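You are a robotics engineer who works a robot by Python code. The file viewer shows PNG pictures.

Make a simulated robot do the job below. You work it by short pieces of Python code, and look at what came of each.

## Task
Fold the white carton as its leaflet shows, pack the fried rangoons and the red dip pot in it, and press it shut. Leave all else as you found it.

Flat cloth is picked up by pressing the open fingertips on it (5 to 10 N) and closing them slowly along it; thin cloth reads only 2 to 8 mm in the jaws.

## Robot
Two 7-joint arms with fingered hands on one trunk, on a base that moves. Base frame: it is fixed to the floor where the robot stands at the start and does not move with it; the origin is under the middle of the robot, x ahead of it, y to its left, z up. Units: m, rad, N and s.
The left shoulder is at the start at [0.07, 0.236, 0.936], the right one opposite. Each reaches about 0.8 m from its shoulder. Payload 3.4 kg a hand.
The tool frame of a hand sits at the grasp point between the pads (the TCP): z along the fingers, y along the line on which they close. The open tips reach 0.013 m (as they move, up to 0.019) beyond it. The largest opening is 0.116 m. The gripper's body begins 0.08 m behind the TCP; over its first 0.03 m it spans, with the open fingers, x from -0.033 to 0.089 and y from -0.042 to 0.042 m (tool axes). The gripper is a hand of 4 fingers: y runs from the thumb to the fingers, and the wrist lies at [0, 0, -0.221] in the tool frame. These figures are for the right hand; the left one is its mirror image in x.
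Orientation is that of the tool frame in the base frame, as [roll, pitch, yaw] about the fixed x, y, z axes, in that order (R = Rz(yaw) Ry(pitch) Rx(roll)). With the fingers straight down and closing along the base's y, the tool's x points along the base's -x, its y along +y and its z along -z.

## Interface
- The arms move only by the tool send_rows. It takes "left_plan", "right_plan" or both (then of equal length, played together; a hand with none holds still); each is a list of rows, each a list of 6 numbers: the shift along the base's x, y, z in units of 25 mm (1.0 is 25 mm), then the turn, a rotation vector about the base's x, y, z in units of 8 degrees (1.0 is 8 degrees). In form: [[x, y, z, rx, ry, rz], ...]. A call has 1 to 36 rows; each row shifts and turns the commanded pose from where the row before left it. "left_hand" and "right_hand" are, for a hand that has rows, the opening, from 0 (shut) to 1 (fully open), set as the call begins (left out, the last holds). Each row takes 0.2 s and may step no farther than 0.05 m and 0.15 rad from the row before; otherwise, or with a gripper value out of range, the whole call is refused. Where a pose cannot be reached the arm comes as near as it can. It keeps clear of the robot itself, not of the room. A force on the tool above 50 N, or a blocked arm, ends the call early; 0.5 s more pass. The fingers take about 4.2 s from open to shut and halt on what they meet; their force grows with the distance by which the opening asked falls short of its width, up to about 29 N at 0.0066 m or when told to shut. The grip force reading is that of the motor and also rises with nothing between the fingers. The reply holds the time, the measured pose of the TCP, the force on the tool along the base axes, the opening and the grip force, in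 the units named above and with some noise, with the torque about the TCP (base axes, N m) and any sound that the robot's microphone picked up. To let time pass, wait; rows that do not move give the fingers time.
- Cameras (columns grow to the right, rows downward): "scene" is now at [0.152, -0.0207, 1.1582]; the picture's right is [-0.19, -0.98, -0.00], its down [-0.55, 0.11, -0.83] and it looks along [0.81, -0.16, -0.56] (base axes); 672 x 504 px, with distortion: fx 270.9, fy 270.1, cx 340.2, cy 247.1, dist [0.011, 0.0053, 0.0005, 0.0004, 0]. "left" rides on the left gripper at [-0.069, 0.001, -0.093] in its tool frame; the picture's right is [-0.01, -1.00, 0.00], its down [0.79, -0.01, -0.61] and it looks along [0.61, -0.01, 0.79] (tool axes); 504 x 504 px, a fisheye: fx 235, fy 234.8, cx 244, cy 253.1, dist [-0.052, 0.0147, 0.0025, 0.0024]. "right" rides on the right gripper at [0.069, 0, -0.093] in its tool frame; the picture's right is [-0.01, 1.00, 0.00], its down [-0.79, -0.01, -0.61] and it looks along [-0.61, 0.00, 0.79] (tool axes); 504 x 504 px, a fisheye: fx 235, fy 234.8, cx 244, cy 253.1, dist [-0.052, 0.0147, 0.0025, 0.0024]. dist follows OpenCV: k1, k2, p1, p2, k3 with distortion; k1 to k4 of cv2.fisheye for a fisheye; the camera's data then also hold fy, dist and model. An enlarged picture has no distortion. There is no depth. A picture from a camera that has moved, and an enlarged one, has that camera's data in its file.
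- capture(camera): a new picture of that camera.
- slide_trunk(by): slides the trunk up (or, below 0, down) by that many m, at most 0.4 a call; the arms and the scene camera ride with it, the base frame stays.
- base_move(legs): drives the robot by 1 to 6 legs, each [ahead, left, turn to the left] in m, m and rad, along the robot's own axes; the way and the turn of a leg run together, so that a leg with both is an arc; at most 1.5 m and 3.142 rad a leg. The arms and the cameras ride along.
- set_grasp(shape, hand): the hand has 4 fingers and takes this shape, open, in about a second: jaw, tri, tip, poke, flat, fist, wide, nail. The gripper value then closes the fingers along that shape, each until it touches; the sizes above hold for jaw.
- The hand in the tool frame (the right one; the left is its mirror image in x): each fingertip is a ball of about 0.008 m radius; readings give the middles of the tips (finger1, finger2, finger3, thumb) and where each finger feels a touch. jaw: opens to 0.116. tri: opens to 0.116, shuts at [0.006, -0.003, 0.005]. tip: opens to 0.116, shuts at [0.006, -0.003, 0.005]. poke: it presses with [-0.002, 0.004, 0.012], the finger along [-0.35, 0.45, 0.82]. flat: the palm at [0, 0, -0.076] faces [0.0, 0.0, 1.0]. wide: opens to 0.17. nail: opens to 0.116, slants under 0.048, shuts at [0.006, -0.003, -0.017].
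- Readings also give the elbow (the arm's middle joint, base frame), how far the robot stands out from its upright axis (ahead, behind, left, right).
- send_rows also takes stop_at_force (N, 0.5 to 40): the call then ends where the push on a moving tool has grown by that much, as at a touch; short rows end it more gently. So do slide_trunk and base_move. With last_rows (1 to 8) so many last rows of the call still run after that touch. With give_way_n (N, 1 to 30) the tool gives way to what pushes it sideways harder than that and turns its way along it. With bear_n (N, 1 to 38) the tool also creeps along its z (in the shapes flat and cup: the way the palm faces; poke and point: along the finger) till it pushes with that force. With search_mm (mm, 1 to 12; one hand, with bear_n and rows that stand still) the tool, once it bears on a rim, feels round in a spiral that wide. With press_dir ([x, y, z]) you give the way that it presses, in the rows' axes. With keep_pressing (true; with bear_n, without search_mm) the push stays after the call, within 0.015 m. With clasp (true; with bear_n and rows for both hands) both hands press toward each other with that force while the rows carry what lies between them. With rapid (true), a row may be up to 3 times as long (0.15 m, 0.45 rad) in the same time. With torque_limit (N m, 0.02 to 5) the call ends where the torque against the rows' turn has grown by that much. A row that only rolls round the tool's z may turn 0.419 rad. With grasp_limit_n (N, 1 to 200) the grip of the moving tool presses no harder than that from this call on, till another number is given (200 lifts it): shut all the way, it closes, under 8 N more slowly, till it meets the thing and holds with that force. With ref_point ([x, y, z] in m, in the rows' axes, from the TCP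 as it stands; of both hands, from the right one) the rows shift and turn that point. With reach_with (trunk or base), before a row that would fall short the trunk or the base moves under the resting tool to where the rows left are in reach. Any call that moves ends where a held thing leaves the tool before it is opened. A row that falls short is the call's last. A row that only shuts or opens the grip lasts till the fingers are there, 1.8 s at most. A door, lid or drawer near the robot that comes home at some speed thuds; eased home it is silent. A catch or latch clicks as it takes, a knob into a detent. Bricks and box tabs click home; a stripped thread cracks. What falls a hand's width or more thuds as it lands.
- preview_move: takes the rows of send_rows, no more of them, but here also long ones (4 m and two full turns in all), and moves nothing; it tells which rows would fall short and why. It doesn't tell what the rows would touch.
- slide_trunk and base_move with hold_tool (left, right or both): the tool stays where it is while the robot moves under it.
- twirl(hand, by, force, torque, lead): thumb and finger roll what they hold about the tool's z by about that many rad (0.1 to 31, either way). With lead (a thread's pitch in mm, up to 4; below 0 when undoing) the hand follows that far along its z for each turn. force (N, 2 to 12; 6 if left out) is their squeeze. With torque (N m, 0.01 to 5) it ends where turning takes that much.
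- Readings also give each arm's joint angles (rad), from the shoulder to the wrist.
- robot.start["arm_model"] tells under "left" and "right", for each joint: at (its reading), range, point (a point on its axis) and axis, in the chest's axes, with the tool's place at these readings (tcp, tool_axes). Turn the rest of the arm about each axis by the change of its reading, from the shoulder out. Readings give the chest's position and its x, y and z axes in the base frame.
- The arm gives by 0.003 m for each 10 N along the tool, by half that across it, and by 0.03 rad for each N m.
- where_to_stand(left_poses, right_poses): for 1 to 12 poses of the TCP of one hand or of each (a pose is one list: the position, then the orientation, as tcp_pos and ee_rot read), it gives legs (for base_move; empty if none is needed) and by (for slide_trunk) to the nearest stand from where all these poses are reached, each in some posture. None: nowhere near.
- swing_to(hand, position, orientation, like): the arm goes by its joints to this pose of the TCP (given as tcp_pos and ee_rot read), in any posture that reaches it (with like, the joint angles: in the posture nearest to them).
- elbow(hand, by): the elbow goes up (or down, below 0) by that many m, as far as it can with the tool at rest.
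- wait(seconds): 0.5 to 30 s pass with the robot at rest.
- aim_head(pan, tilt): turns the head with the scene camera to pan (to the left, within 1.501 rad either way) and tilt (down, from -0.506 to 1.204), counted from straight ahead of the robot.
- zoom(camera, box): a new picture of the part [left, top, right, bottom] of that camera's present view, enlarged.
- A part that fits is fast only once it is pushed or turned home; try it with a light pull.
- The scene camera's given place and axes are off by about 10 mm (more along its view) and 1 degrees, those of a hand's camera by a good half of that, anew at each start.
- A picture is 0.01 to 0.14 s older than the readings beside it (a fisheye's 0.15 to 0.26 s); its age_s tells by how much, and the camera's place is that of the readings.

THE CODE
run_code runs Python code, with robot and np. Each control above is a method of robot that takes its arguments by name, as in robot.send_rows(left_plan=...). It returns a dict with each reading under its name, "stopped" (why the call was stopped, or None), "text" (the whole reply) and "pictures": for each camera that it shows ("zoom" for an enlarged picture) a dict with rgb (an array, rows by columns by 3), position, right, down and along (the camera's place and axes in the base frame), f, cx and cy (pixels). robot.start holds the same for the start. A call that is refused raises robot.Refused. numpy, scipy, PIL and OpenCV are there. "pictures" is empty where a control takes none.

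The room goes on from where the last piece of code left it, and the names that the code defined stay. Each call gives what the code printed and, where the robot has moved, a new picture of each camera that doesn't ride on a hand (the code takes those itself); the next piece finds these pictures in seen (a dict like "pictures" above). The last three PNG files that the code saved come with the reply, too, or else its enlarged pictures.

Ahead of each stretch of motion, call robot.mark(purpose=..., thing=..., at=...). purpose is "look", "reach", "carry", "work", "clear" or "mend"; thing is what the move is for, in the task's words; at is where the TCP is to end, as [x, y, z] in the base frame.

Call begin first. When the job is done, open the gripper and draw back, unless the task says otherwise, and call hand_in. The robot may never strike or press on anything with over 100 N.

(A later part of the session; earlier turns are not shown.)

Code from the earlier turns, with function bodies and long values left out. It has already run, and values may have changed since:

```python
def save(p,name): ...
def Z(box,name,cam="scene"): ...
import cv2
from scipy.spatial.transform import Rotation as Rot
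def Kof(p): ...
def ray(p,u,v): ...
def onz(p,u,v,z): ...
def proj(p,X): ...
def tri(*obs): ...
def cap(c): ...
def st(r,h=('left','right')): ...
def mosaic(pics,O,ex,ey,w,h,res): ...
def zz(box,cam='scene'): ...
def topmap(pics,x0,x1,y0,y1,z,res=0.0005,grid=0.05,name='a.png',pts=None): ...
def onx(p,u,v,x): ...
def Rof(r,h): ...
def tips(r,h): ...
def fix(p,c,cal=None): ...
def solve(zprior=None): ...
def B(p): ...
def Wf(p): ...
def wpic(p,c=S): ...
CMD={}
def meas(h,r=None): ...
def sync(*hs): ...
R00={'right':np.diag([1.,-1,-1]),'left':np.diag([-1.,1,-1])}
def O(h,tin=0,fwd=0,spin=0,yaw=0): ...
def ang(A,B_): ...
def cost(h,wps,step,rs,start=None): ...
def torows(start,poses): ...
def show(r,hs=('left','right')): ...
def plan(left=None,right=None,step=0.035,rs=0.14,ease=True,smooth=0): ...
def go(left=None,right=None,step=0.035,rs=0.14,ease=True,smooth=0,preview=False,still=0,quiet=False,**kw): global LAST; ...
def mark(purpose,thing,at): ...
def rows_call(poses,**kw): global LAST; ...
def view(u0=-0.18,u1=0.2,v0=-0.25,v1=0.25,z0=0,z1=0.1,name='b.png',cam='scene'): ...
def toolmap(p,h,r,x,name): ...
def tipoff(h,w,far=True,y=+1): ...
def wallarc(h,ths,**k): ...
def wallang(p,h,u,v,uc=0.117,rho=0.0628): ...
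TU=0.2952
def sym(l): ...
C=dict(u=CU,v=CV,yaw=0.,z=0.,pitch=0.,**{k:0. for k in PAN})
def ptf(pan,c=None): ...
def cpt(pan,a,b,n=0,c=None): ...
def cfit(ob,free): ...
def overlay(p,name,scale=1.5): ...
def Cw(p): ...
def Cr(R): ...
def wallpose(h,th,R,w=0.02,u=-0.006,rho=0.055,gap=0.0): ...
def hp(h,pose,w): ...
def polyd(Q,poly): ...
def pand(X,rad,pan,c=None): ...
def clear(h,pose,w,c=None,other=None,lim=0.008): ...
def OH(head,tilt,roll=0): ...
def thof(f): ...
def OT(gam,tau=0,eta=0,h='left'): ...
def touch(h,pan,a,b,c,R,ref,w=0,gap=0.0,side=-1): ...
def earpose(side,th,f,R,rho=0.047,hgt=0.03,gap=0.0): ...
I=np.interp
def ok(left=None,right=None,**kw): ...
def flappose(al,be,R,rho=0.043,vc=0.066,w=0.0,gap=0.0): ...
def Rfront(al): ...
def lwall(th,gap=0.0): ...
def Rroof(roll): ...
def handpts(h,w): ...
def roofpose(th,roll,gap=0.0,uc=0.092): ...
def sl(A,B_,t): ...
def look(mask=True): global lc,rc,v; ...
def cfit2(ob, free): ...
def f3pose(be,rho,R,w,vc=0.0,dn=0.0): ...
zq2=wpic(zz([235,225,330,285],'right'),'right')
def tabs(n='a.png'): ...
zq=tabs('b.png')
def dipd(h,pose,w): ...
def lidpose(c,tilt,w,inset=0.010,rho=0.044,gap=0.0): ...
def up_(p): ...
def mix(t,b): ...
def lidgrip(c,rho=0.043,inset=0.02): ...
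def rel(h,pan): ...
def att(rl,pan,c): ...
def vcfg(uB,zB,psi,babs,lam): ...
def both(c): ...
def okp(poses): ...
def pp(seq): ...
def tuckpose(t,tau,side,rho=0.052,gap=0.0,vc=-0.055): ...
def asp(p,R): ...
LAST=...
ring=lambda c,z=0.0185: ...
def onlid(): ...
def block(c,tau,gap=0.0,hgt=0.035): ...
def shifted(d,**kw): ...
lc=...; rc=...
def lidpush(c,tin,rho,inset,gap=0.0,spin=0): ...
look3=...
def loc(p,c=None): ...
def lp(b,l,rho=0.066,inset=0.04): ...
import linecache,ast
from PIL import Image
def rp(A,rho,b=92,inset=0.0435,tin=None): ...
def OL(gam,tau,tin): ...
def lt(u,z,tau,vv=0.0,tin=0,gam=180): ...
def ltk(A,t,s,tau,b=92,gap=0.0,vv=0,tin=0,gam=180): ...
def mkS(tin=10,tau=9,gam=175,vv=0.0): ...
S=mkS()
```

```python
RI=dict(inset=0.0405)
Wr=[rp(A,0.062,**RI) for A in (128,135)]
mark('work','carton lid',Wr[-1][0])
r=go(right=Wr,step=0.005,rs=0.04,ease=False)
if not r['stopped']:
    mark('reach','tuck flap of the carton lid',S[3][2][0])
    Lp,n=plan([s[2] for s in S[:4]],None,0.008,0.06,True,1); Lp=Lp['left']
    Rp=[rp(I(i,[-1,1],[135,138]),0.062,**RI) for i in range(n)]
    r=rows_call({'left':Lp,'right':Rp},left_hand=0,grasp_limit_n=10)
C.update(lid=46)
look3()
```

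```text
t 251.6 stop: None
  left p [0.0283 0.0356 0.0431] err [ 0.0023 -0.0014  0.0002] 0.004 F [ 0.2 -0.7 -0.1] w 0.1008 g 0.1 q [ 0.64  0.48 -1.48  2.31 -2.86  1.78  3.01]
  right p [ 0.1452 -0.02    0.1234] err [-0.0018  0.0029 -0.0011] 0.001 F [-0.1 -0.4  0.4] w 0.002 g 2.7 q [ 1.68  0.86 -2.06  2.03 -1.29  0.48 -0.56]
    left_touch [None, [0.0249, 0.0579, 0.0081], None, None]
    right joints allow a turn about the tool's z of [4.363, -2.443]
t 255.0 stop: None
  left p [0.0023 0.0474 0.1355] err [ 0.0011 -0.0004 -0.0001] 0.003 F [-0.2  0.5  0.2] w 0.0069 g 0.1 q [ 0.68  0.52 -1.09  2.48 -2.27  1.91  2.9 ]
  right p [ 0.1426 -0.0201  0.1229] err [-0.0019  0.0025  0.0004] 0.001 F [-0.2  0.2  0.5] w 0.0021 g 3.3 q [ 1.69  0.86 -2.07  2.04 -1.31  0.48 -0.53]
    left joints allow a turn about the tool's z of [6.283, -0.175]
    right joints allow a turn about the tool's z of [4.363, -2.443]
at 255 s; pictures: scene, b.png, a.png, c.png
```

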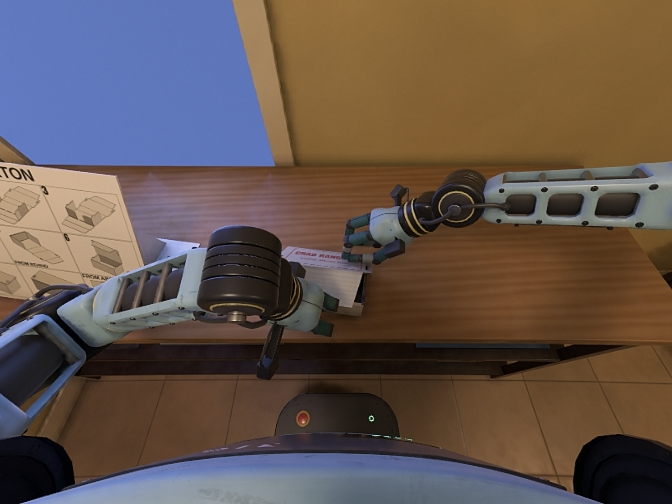

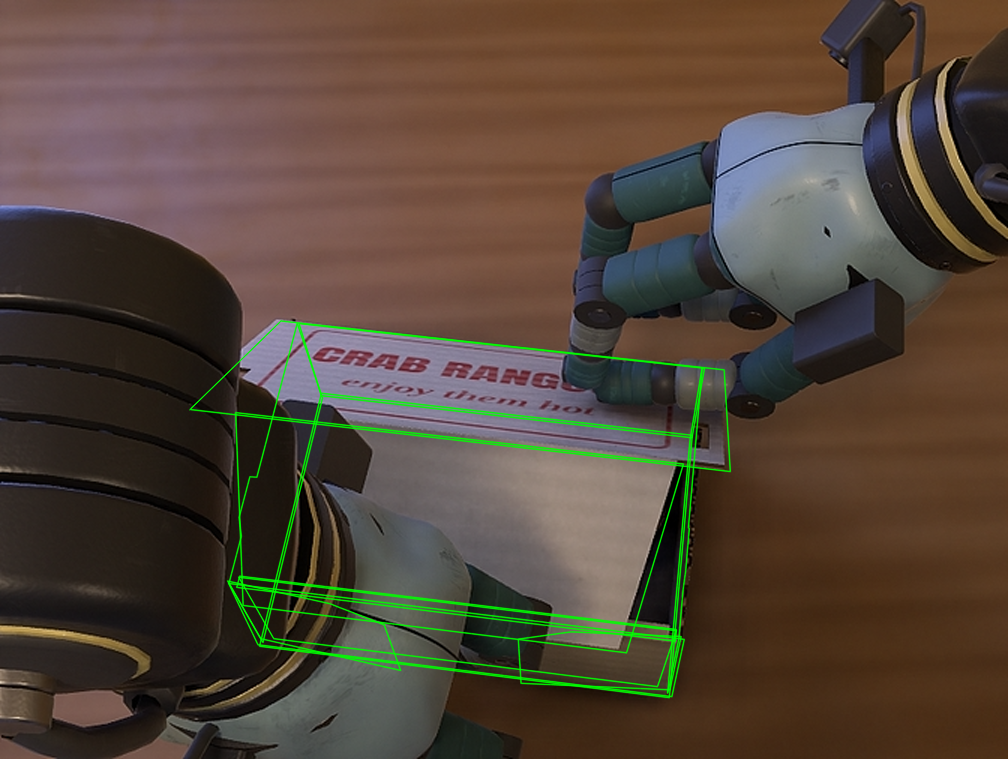

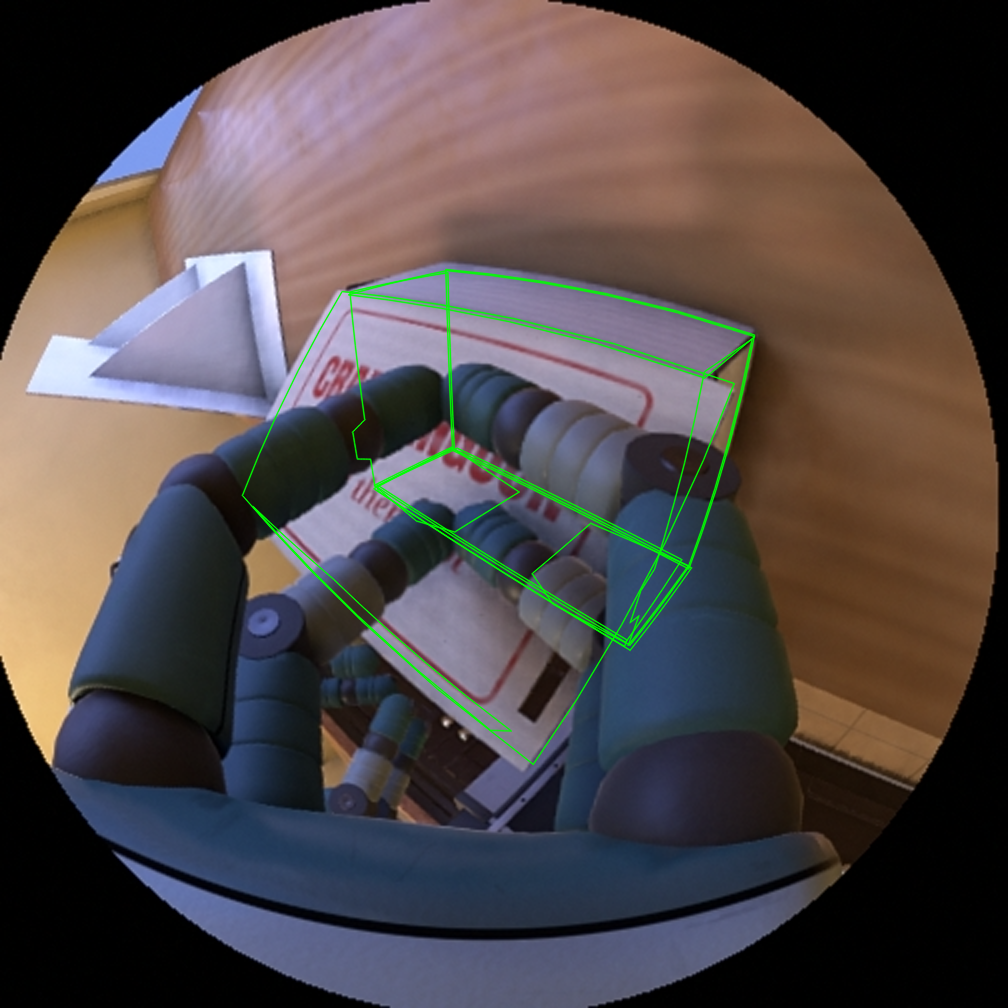

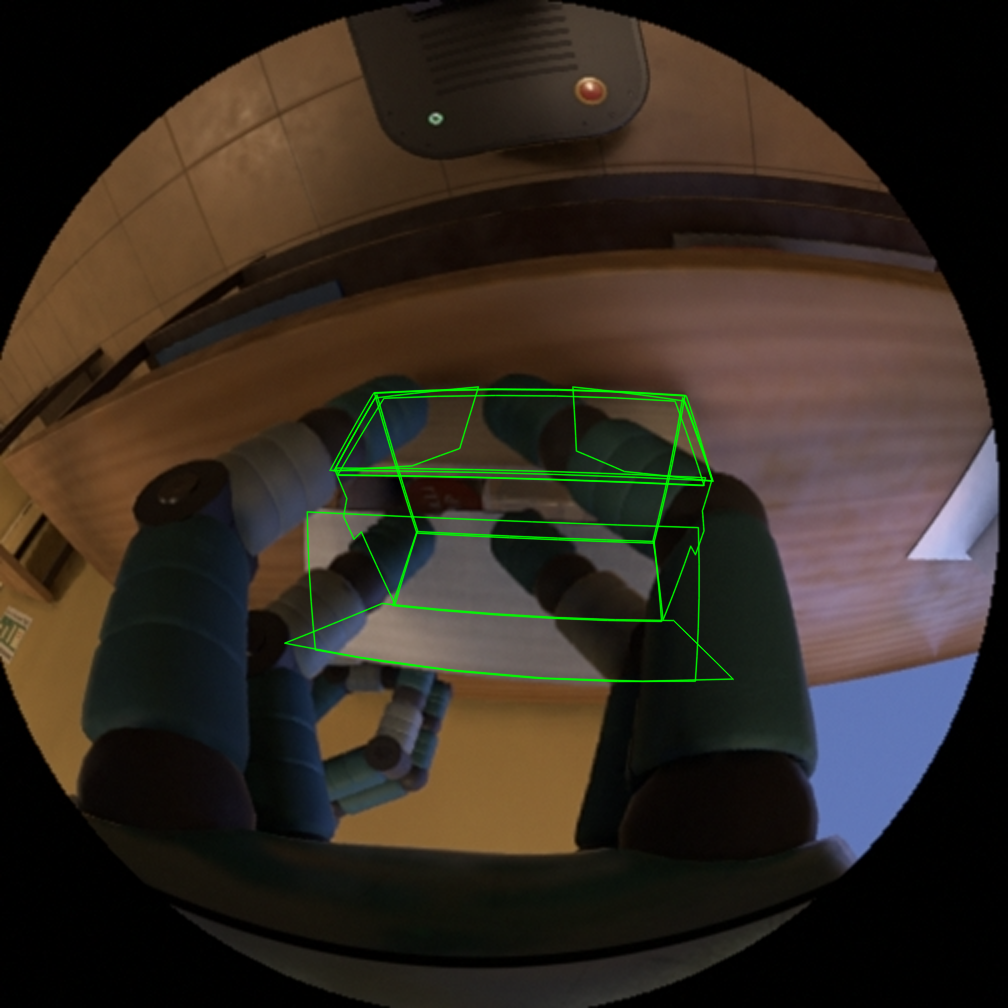

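```python
mark('work','tuck flap of the carton lid',S[-1][2][0])
r=go(left=[s[2] for s in S[4:]],step=0.006,rs=0.06,smooth=1)
C.update(tuck=118)
look3()
```

```text
t 258.3 stop: None
  left p [0.0537 0.0413 0.101 ] err [ 0.0027 -0.0001 -0.0014] 0.005 F [-0.2 -0.3  0.3] w 0.0 g 2.4 q [ 0.67  0.58 -1.17  2.38 -2.49  1.72  2.78]
  right p [ 0.142  -0.0205  0.1227] err [-0.0024  0.0021  0.0002] 0.002 F [ 1.2 -0.3  0.5] w 0.0015 g 2.7 q [ 1.69  0.86 -2.07  2.04 -1.31  0.48 -0.53]
    left joints allow a turn about the tool's z of [6.283, -0.698]
at 258 s; pictures: scene, b.png, a.png, c.png
```

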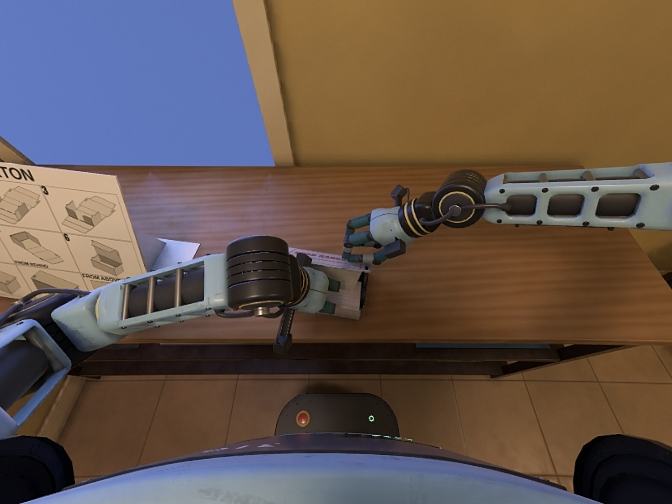

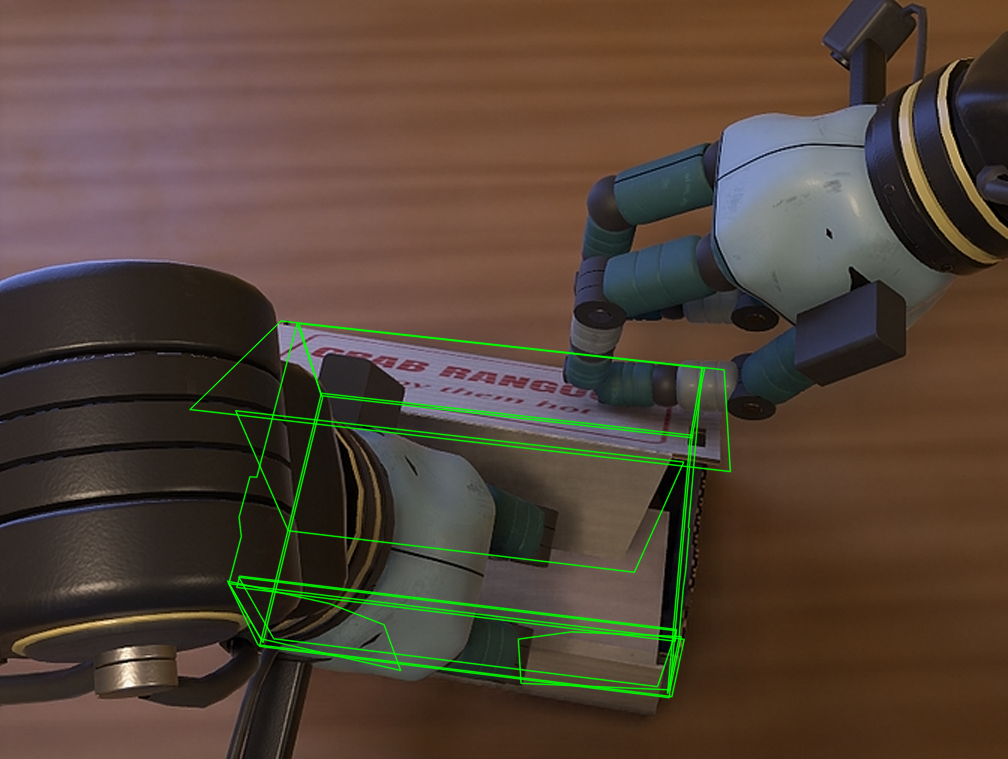

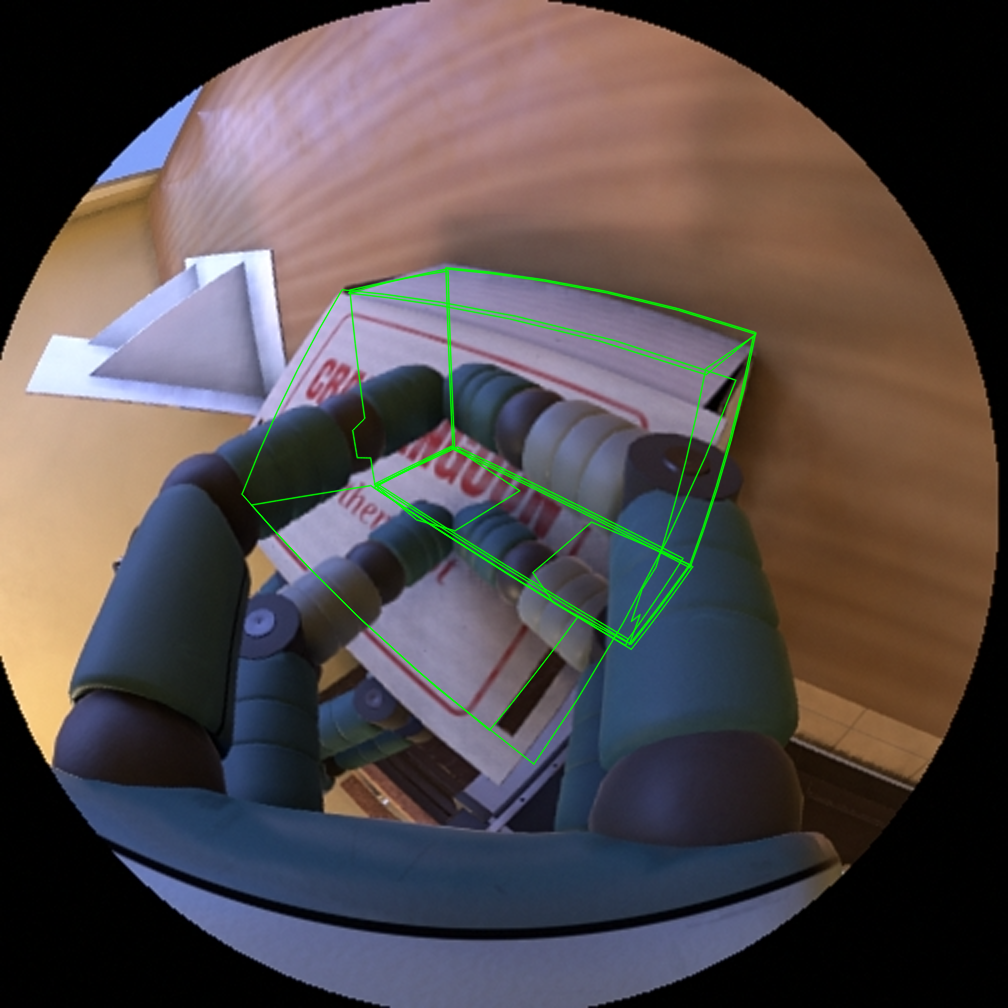

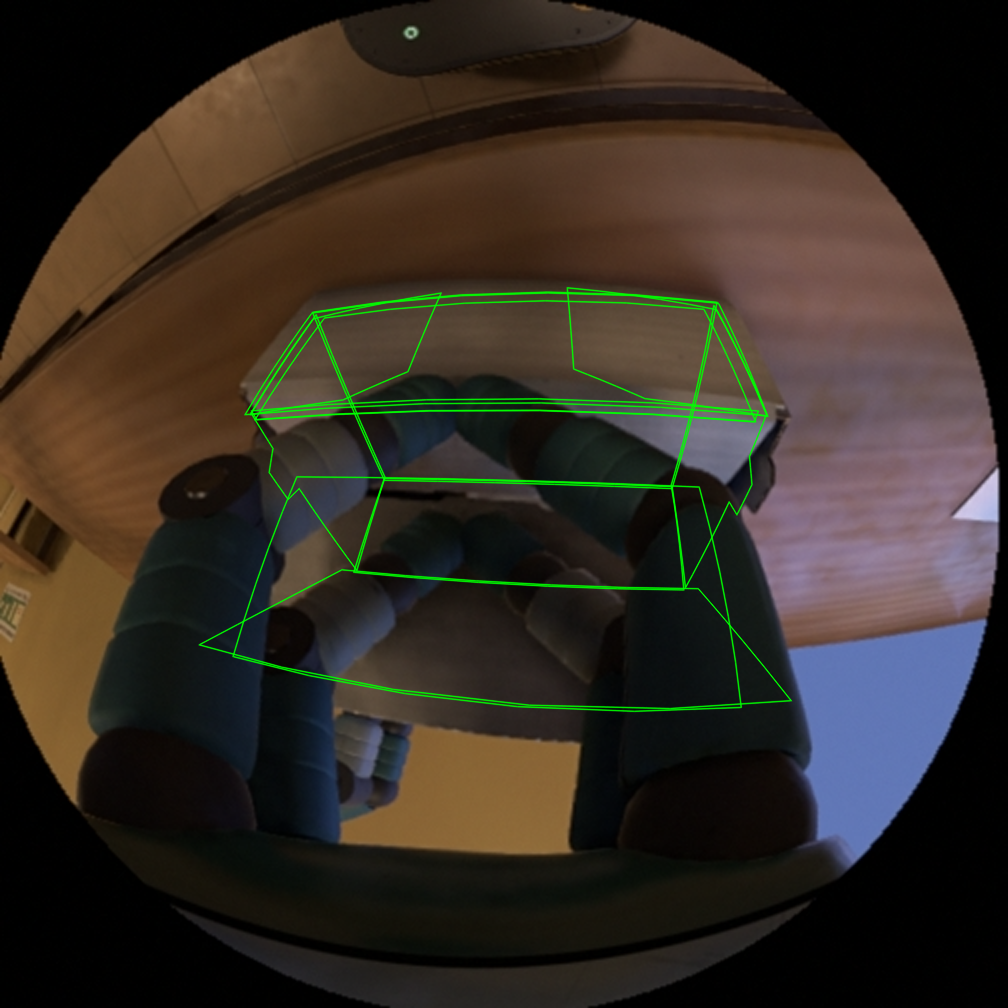

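```python
print(LAST['text'])
v2=view(0.03,0.17,-0.08,0.05,0.0,0.13,name='b.png')
def hc():
    Image.fromarray(np.clip(rc['rgb'].astype(float)*1.3,0,255).astype('uint8')).resize((1008,1008),Image.LANCZOS).save('a.png')
    Image.fromarray(np.clip(lc['rgb'].astype(float)*1.8,0,255).astype('uint8')).resize((1008,1008),Image.LANCZOS).save('c.png')
hc()
```

```text
clock: 258.3
left_tcp_pos: [0.5343, -0.2274, 0.921]
left_ee_rot: [2.996, -0.317, -0.117]
left_force: [-0.2, -0.3, 0.3]
left_wrist_torque: [0.01, 0.0, -0.03]
left_gripper_width: 0.0
left_grip_force: 2.4
left_shape: jaw
left_fingertips: [[-0.0196, 0.0071, 0.0046], [0.0188, 0.0073, 0.0039], [0.0191, -0.0058, 0.0042], [-0.0182, -0.0058, 0.0043]]
left_joint angles: [0.67, 0.576, -1.166, 2.384, -2.487, 1.719, 2.779]
left_elbow: [0.3976, 0.0953, 1.035]
right_tcp_pos: [0.6285, -0.2799, 0.9427]
right_ee_rot: [-2.402, 0.0, -0.027]
right_force: [1.2, -0.2, 0.5]
right_wrist_torque: [0.01, 0.04, 0.01]
right_gripper_width: 0.0015
right_grip_force: 2.7
right_shape: jaw
right_fingertips: [[0.0189, 0.0063, 0.0041], [-0.019, 0.0069, 0.0031], [-0.0194, -0.0074, 0.0039], [0.0182, -0.0069, 0.0042]]
right_joint angles: [1.693, 0.859, -2.07, 2.042, -1.311, 0.48, -0.532]
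right_elbow: [0.516, -0.6867, 1.2263]
left joints allow a turn about the tool's z of: [6.283, -0.698]
trunk travel left (down, up): [-0.724, 0.216]
robot x, y, heading: [0.2082, -0.2918, 0.104]
stands out: [0.505, 0.263, 0.431, 0.499]
chest position: [0.211, -0.2906, 1.2153]
chest axes: [[0.995, 0.1, -0.0022], [-0.1, 0.995, 0.0004], [0.0023, -0.0002, 1.0]]
head pan, tilt: [0.0, 0.998]
at 258 s; pictures: b.png, a.png, c.png
```

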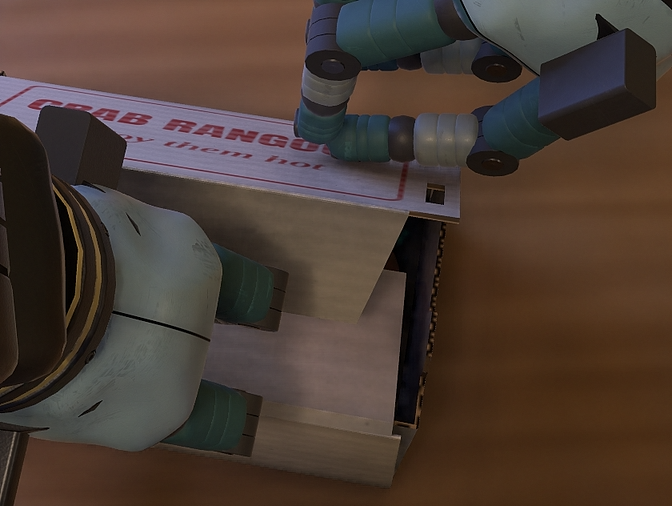

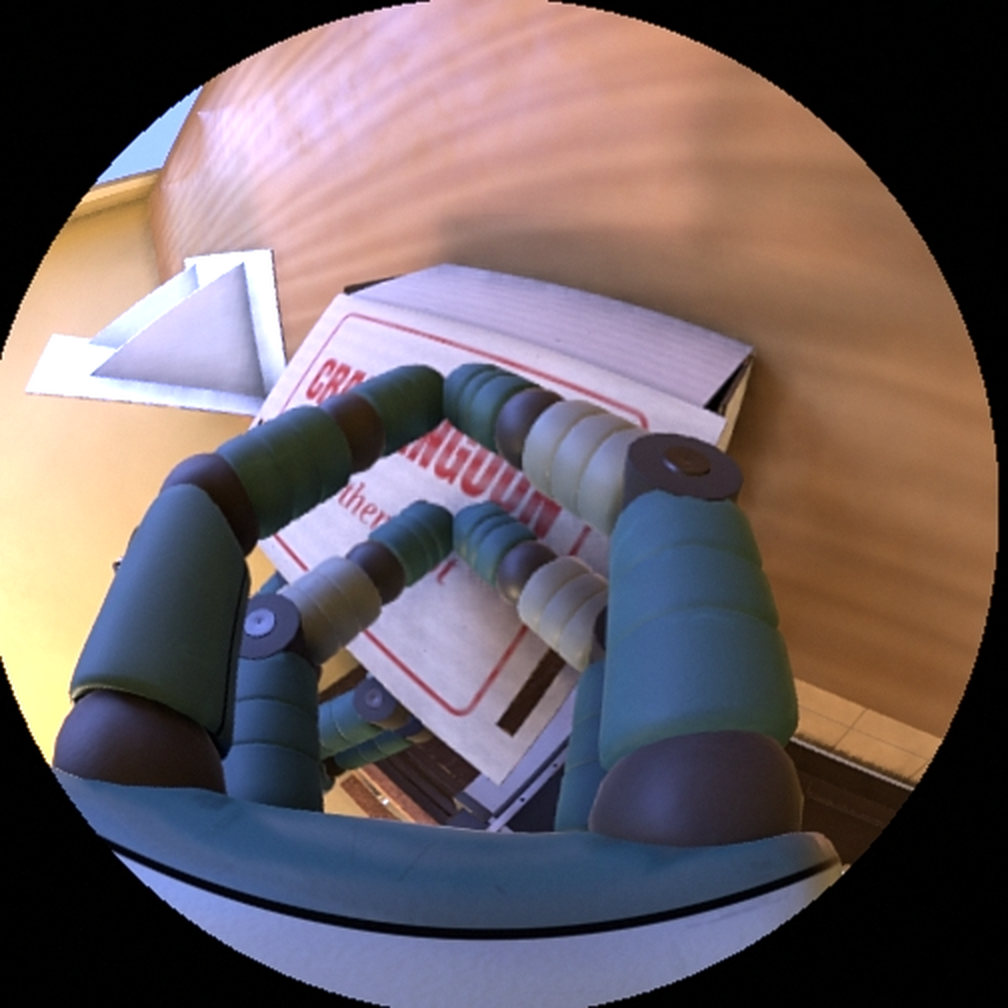

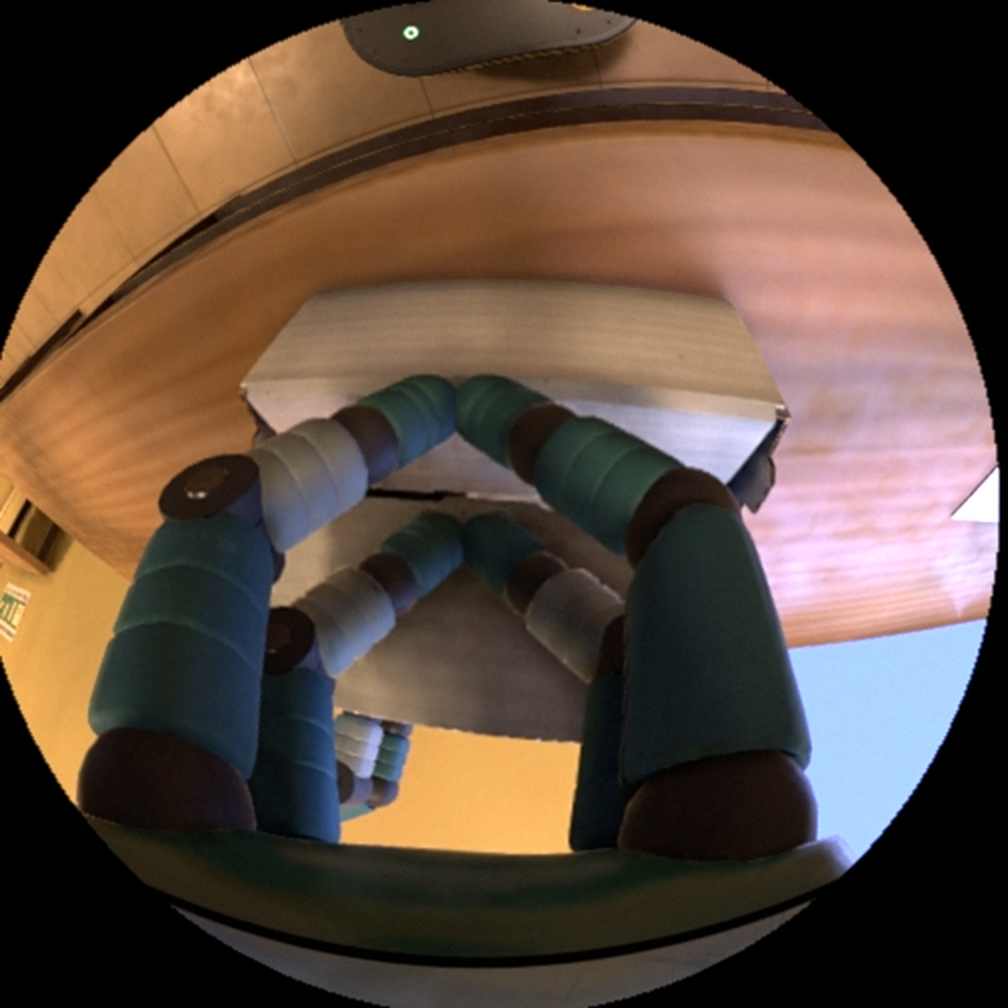

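```python
import os,glob
print(os.getcwd(),glob.glob('*.png'))
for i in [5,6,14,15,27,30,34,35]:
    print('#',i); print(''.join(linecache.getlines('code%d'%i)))
z_=robot.zoom(camera='scene',box=[0,160,200,310])
```

```text
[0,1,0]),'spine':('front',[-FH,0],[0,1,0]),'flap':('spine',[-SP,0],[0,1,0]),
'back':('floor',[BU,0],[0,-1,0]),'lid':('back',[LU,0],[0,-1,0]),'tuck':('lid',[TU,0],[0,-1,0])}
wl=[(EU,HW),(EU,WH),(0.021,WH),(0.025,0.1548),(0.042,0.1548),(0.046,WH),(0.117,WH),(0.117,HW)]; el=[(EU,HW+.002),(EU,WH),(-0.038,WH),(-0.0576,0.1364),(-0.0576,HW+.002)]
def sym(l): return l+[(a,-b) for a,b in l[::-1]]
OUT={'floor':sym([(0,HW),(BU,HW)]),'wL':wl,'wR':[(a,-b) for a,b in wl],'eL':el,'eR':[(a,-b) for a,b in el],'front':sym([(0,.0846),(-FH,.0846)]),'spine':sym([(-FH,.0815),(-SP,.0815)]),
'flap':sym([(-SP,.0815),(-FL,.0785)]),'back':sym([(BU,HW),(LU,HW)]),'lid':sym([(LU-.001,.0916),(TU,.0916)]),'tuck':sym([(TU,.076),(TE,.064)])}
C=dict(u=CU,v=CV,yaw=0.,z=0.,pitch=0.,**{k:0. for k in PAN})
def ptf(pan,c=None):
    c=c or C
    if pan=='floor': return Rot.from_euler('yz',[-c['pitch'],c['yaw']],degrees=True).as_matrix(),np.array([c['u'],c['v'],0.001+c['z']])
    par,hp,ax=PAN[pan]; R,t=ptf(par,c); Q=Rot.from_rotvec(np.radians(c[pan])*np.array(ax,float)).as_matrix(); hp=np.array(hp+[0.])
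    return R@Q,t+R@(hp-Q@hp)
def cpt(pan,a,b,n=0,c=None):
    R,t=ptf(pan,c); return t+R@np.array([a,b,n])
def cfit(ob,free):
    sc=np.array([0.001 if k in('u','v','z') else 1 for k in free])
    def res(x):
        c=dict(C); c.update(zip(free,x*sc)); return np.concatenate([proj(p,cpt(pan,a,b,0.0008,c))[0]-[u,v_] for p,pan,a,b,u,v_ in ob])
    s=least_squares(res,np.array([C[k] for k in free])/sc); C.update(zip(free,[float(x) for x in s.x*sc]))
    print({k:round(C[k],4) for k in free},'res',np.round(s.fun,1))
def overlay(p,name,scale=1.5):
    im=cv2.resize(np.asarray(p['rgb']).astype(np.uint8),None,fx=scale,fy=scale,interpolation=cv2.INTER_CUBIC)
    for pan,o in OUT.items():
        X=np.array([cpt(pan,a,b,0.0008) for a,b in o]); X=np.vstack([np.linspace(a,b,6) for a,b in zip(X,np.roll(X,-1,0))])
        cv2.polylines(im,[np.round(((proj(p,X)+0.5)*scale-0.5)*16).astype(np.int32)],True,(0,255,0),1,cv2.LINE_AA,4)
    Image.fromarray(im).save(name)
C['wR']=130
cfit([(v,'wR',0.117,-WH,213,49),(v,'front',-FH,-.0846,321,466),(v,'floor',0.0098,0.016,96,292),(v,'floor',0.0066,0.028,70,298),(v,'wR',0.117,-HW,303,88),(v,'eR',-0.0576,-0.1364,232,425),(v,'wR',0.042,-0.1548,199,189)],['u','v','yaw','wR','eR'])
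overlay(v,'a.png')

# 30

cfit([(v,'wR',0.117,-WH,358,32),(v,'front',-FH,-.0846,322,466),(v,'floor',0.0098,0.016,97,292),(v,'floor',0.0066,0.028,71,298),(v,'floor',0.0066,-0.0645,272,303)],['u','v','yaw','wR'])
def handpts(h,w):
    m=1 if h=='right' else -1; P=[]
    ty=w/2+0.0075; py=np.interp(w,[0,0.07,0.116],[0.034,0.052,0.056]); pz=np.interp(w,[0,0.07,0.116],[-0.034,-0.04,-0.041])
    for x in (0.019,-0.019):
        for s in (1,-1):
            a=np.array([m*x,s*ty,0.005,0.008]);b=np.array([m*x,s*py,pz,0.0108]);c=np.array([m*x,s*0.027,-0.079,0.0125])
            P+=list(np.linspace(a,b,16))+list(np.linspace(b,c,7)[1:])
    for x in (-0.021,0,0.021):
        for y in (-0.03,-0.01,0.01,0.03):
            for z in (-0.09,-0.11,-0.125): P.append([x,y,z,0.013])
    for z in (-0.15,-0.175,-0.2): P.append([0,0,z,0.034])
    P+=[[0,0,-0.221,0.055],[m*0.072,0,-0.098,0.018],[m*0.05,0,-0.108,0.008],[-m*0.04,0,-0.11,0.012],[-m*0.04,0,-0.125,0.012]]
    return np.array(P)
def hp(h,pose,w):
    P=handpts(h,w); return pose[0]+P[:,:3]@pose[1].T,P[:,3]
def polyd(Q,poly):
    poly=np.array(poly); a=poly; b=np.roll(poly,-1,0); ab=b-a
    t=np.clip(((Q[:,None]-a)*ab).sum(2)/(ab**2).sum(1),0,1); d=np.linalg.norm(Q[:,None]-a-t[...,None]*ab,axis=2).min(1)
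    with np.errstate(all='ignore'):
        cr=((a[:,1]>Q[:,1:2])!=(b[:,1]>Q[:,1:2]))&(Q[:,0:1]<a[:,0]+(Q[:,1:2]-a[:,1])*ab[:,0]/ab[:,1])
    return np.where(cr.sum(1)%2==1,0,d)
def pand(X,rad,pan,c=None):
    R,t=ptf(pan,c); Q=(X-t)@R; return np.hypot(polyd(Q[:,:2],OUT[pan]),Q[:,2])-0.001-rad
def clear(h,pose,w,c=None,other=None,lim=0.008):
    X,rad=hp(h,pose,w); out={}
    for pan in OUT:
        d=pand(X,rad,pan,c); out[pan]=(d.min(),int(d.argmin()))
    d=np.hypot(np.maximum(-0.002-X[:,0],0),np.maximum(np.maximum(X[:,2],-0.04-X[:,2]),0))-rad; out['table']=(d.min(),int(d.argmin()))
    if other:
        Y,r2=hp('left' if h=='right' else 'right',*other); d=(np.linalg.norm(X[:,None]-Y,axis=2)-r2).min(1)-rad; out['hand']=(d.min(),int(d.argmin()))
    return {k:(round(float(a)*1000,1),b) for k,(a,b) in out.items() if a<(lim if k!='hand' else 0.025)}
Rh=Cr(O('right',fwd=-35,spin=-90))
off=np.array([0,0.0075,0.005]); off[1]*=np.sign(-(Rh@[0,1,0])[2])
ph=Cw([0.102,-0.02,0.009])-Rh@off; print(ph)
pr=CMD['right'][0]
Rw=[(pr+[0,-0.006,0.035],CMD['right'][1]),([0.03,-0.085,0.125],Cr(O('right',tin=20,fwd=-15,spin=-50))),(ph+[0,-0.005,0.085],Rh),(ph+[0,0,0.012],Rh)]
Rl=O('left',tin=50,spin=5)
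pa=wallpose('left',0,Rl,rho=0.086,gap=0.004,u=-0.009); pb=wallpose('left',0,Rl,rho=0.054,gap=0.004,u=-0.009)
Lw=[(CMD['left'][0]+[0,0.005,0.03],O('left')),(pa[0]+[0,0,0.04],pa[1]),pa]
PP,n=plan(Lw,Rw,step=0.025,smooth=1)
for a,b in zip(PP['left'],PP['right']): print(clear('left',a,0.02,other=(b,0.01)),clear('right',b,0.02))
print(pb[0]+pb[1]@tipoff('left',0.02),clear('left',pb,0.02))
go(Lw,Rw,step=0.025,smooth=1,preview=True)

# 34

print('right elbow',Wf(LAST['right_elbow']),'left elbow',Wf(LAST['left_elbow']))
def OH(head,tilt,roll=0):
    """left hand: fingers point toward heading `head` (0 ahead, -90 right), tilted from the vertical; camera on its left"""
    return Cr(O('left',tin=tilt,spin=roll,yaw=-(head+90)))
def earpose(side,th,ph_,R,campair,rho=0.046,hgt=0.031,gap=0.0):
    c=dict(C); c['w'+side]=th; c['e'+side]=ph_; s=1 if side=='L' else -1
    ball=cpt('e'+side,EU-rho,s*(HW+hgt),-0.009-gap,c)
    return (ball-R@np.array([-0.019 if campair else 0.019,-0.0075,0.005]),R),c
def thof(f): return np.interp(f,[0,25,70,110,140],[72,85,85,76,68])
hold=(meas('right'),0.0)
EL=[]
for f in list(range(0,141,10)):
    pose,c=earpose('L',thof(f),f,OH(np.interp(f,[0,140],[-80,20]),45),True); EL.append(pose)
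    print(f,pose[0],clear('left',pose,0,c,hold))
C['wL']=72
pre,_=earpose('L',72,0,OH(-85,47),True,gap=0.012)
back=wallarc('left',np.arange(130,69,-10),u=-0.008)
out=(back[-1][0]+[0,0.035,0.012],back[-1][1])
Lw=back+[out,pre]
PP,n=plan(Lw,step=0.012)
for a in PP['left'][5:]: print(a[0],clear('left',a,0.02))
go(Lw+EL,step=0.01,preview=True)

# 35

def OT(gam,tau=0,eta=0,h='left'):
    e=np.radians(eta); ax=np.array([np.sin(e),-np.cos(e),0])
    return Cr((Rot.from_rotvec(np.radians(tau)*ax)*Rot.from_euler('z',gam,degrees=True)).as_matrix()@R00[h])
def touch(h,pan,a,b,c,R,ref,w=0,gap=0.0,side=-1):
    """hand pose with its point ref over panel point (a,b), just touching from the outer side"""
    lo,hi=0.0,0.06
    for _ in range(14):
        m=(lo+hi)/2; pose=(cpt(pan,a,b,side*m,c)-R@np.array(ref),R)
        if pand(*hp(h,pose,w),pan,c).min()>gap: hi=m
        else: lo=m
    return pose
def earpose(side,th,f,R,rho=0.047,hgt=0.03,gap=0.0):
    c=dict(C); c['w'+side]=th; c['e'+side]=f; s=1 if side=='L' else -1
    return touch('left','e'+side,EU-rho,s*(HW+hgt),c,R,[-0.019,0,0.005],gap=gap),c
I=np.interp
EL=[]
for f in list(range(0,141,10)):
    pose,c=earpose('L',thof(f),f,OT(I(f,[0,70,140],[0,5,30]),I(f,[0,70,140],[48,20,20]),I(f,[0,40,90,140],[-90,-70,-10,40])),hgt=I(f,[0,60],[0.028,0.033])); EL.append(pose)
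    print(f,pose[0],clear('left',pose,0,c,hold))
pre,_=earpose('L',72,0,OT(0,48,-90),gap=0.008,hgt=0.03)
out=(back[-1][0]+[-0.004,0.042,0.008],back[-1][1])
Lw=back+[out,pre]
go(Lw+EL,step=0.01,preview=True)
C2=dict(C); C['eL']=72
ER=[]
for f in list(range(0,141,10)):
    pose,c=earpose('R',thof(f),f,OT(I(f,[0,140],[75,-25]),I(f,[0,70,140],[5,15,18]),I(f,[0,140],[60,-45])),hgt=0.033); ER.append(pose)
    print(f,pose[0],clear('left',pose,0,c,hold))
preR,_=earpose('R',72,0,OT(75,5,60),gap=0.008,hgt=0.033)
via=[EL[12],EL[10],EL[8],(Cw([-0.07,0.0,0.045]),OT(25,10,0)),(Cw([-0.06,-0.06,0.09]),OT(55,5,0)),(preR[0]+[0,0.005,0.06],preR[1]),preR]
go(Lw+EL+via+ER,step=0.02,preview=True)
at 258 s; pictures: 448_zoom.png
```

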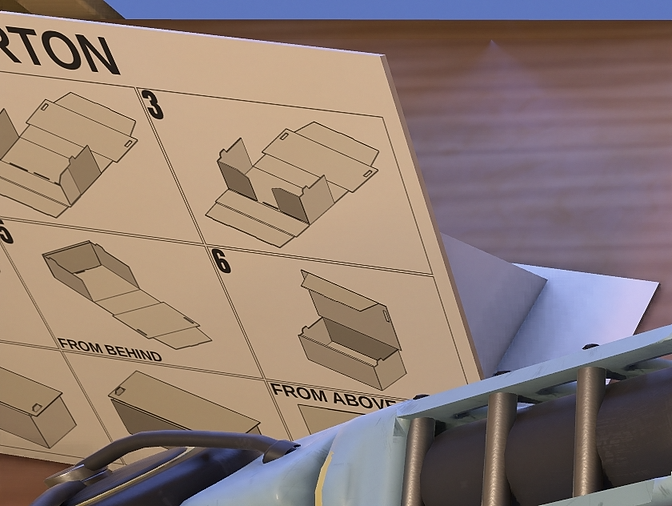

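```python
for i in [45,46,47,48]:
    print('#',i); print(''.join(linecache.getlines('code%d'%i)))
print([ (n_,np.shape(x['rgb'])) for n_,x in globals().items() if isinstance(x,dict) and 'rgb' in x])
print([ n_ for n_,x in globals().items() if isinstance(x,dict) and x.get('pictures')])
print(glob.glob('*.png'))
im=np.clip(zq['rgb'].astype(float)*2,0,255).astype(np.uint8); Image.fromarray(cv2.resize(im,None,fx=2.5,fy=2.5,interpolation=cv2.INTER_CUBIC)).save('a.png')
im=np.clip(zq2['rgb'].astype(float)*2,0,255).astype(np.uint8); Image.fromarray(cv2.resize(im,None,fx=2.5,fy=2.5,interpolation=cv2.INTER_CUBIC)).save('b.png')
```

```text
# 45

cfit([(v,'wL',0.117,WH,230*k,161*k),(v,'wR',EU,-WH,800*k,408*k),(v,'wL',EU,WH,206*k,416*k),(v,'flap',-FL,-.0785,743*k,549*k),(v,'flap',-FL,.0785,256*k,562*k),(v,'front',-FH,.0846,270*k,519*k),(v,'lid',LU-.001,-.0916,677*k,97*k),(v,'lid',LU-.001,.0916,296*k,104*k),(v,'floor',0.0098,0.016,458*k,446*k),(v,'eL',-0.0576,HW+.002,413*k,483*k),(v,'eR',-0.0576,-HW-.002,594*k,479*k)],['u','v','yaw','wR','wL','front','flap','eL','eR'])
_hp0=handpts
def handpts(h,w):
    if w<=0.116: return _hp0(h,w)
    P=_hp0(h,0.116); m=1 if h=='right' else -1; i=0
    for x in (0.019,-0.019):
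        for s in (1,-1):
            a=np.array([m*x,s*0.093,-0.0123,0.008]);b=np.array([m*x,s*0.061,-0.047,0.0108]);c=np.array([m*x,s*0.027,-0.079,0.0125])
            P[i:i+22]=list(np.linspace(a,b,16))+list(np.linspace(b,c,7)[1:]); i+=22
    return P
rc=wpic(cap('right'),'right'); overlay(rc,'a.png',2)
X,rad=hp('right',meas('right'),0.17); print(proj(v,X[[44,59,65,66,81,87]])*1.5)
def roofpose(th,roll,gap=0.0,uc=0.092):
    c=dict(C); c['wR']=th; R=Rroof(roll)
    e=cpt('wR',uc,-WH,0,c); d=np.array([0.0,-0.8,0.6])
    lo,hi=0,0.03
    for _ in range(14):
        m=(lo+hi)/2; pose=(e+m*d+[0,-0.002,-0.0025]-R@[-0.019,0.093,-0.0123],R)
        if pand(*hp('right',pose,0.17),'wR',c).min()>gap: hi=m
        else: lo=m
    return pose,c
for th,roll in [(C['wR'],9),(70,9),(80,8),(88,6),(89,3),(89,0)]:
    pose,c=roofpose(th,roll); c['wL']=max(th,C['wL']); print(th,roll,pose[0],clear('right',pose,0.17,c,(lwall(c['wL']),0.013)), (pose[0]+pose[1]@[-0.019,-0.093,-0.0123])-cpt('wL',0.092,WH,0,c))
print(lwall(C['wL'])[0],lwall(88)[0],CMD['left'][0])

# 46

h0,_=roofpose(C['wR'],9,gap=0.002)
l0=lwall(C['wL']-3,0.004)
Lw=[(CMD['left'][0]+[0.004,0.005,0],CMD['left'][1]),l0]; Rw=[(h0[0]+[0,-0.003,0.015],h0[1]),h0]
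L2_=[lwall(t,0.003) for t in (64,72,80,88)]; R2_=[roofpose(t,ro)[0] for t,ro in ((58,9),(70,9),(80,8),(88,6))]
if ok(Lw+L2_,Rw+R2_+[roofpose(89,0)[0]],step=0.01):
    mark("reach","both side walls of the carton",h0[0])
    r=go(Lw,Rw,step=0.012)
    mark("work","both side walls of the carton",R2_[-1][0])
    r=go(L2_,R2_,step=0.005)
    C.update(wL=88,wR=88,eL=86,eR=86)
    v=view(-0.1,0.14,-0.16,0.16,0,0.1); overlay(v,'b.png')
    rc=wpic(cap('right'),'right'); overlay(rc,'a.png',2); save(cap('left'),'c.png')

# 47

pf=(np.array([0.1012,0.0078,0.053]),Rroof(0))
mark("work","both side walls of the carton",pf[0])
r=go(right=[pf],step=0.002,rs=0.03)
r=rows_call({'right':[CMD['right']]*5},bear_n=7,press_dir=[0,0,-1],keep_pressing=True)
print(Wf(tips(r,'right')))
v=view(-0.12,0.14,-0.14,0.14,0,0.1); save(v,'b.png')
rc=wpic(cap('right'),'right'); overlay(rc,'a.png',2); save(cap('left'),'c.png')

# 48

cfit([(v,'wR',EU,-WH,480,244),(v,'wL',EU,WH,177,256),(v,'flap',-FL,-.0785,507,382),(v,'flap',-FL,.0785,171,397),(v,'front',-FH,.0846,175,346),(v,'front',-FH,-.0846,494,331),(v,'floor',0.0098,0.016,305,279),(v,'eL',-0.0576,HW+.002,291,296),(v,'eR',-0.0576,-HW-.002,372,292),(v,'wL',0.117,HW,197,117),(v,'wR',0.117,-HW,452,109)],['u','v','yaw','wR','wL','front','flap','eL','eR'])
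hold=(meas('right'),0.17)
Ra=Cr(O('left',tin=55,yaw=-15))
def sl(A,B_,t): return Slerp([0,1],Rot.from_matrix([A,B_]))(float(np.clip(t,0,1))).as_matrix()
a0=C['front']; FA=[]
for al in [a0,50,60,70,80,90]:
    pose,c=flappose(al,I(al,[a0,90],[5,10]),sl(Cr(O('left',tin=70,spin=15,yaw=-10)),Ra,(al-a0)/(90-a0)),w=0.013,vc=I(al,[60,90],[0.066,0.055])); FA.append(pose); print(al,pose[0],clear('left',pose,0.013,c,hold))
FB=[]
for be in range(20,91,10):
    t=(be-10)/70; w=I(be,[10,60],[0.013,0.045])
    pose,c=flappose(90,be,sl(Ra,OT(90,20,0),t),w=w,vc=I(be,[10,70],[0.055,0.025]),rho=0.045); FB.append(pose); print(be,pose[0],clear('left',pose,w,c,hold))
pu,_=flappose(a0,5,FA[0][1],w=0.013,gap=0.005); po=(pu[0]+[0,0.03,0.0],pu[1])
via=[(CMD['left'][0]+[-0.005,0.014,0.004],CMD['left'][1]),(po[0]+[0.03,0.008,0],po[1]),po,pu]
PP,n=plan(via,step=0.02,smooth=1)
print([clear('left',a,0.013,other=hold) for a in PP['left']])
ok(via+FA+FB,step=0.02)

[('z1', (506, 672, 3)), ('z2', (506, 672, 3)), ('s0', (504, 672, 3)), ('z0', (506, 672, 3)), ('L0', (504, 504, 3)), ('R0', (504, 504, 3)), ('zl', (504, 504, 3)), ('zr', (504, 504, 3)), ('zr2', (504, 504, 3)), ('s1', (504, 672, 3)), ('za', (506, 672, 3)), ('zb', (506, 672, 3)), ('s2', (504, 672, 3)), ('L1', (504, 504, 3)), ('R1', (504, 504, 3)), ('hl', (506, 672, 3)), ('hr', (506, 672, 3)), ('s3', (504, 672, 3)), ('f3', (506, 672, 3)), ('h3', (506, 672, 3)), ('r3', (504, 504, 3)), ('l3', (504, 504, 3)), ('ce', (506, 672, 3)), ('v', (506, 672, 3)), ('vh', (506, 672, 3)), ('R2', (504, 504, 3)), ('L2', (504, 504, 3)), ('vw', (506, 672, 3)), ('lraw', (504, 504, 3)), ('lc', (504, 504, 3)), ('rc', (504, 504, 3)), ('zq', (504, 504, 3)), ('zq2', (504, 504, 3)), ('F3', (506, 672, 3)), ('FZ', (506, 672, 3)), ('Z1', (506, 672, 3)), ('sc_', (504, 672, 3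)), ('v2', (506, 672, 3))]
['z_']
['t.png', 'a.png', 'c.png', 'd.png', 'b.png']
at 258 s; pictures: a.png, b.png
```

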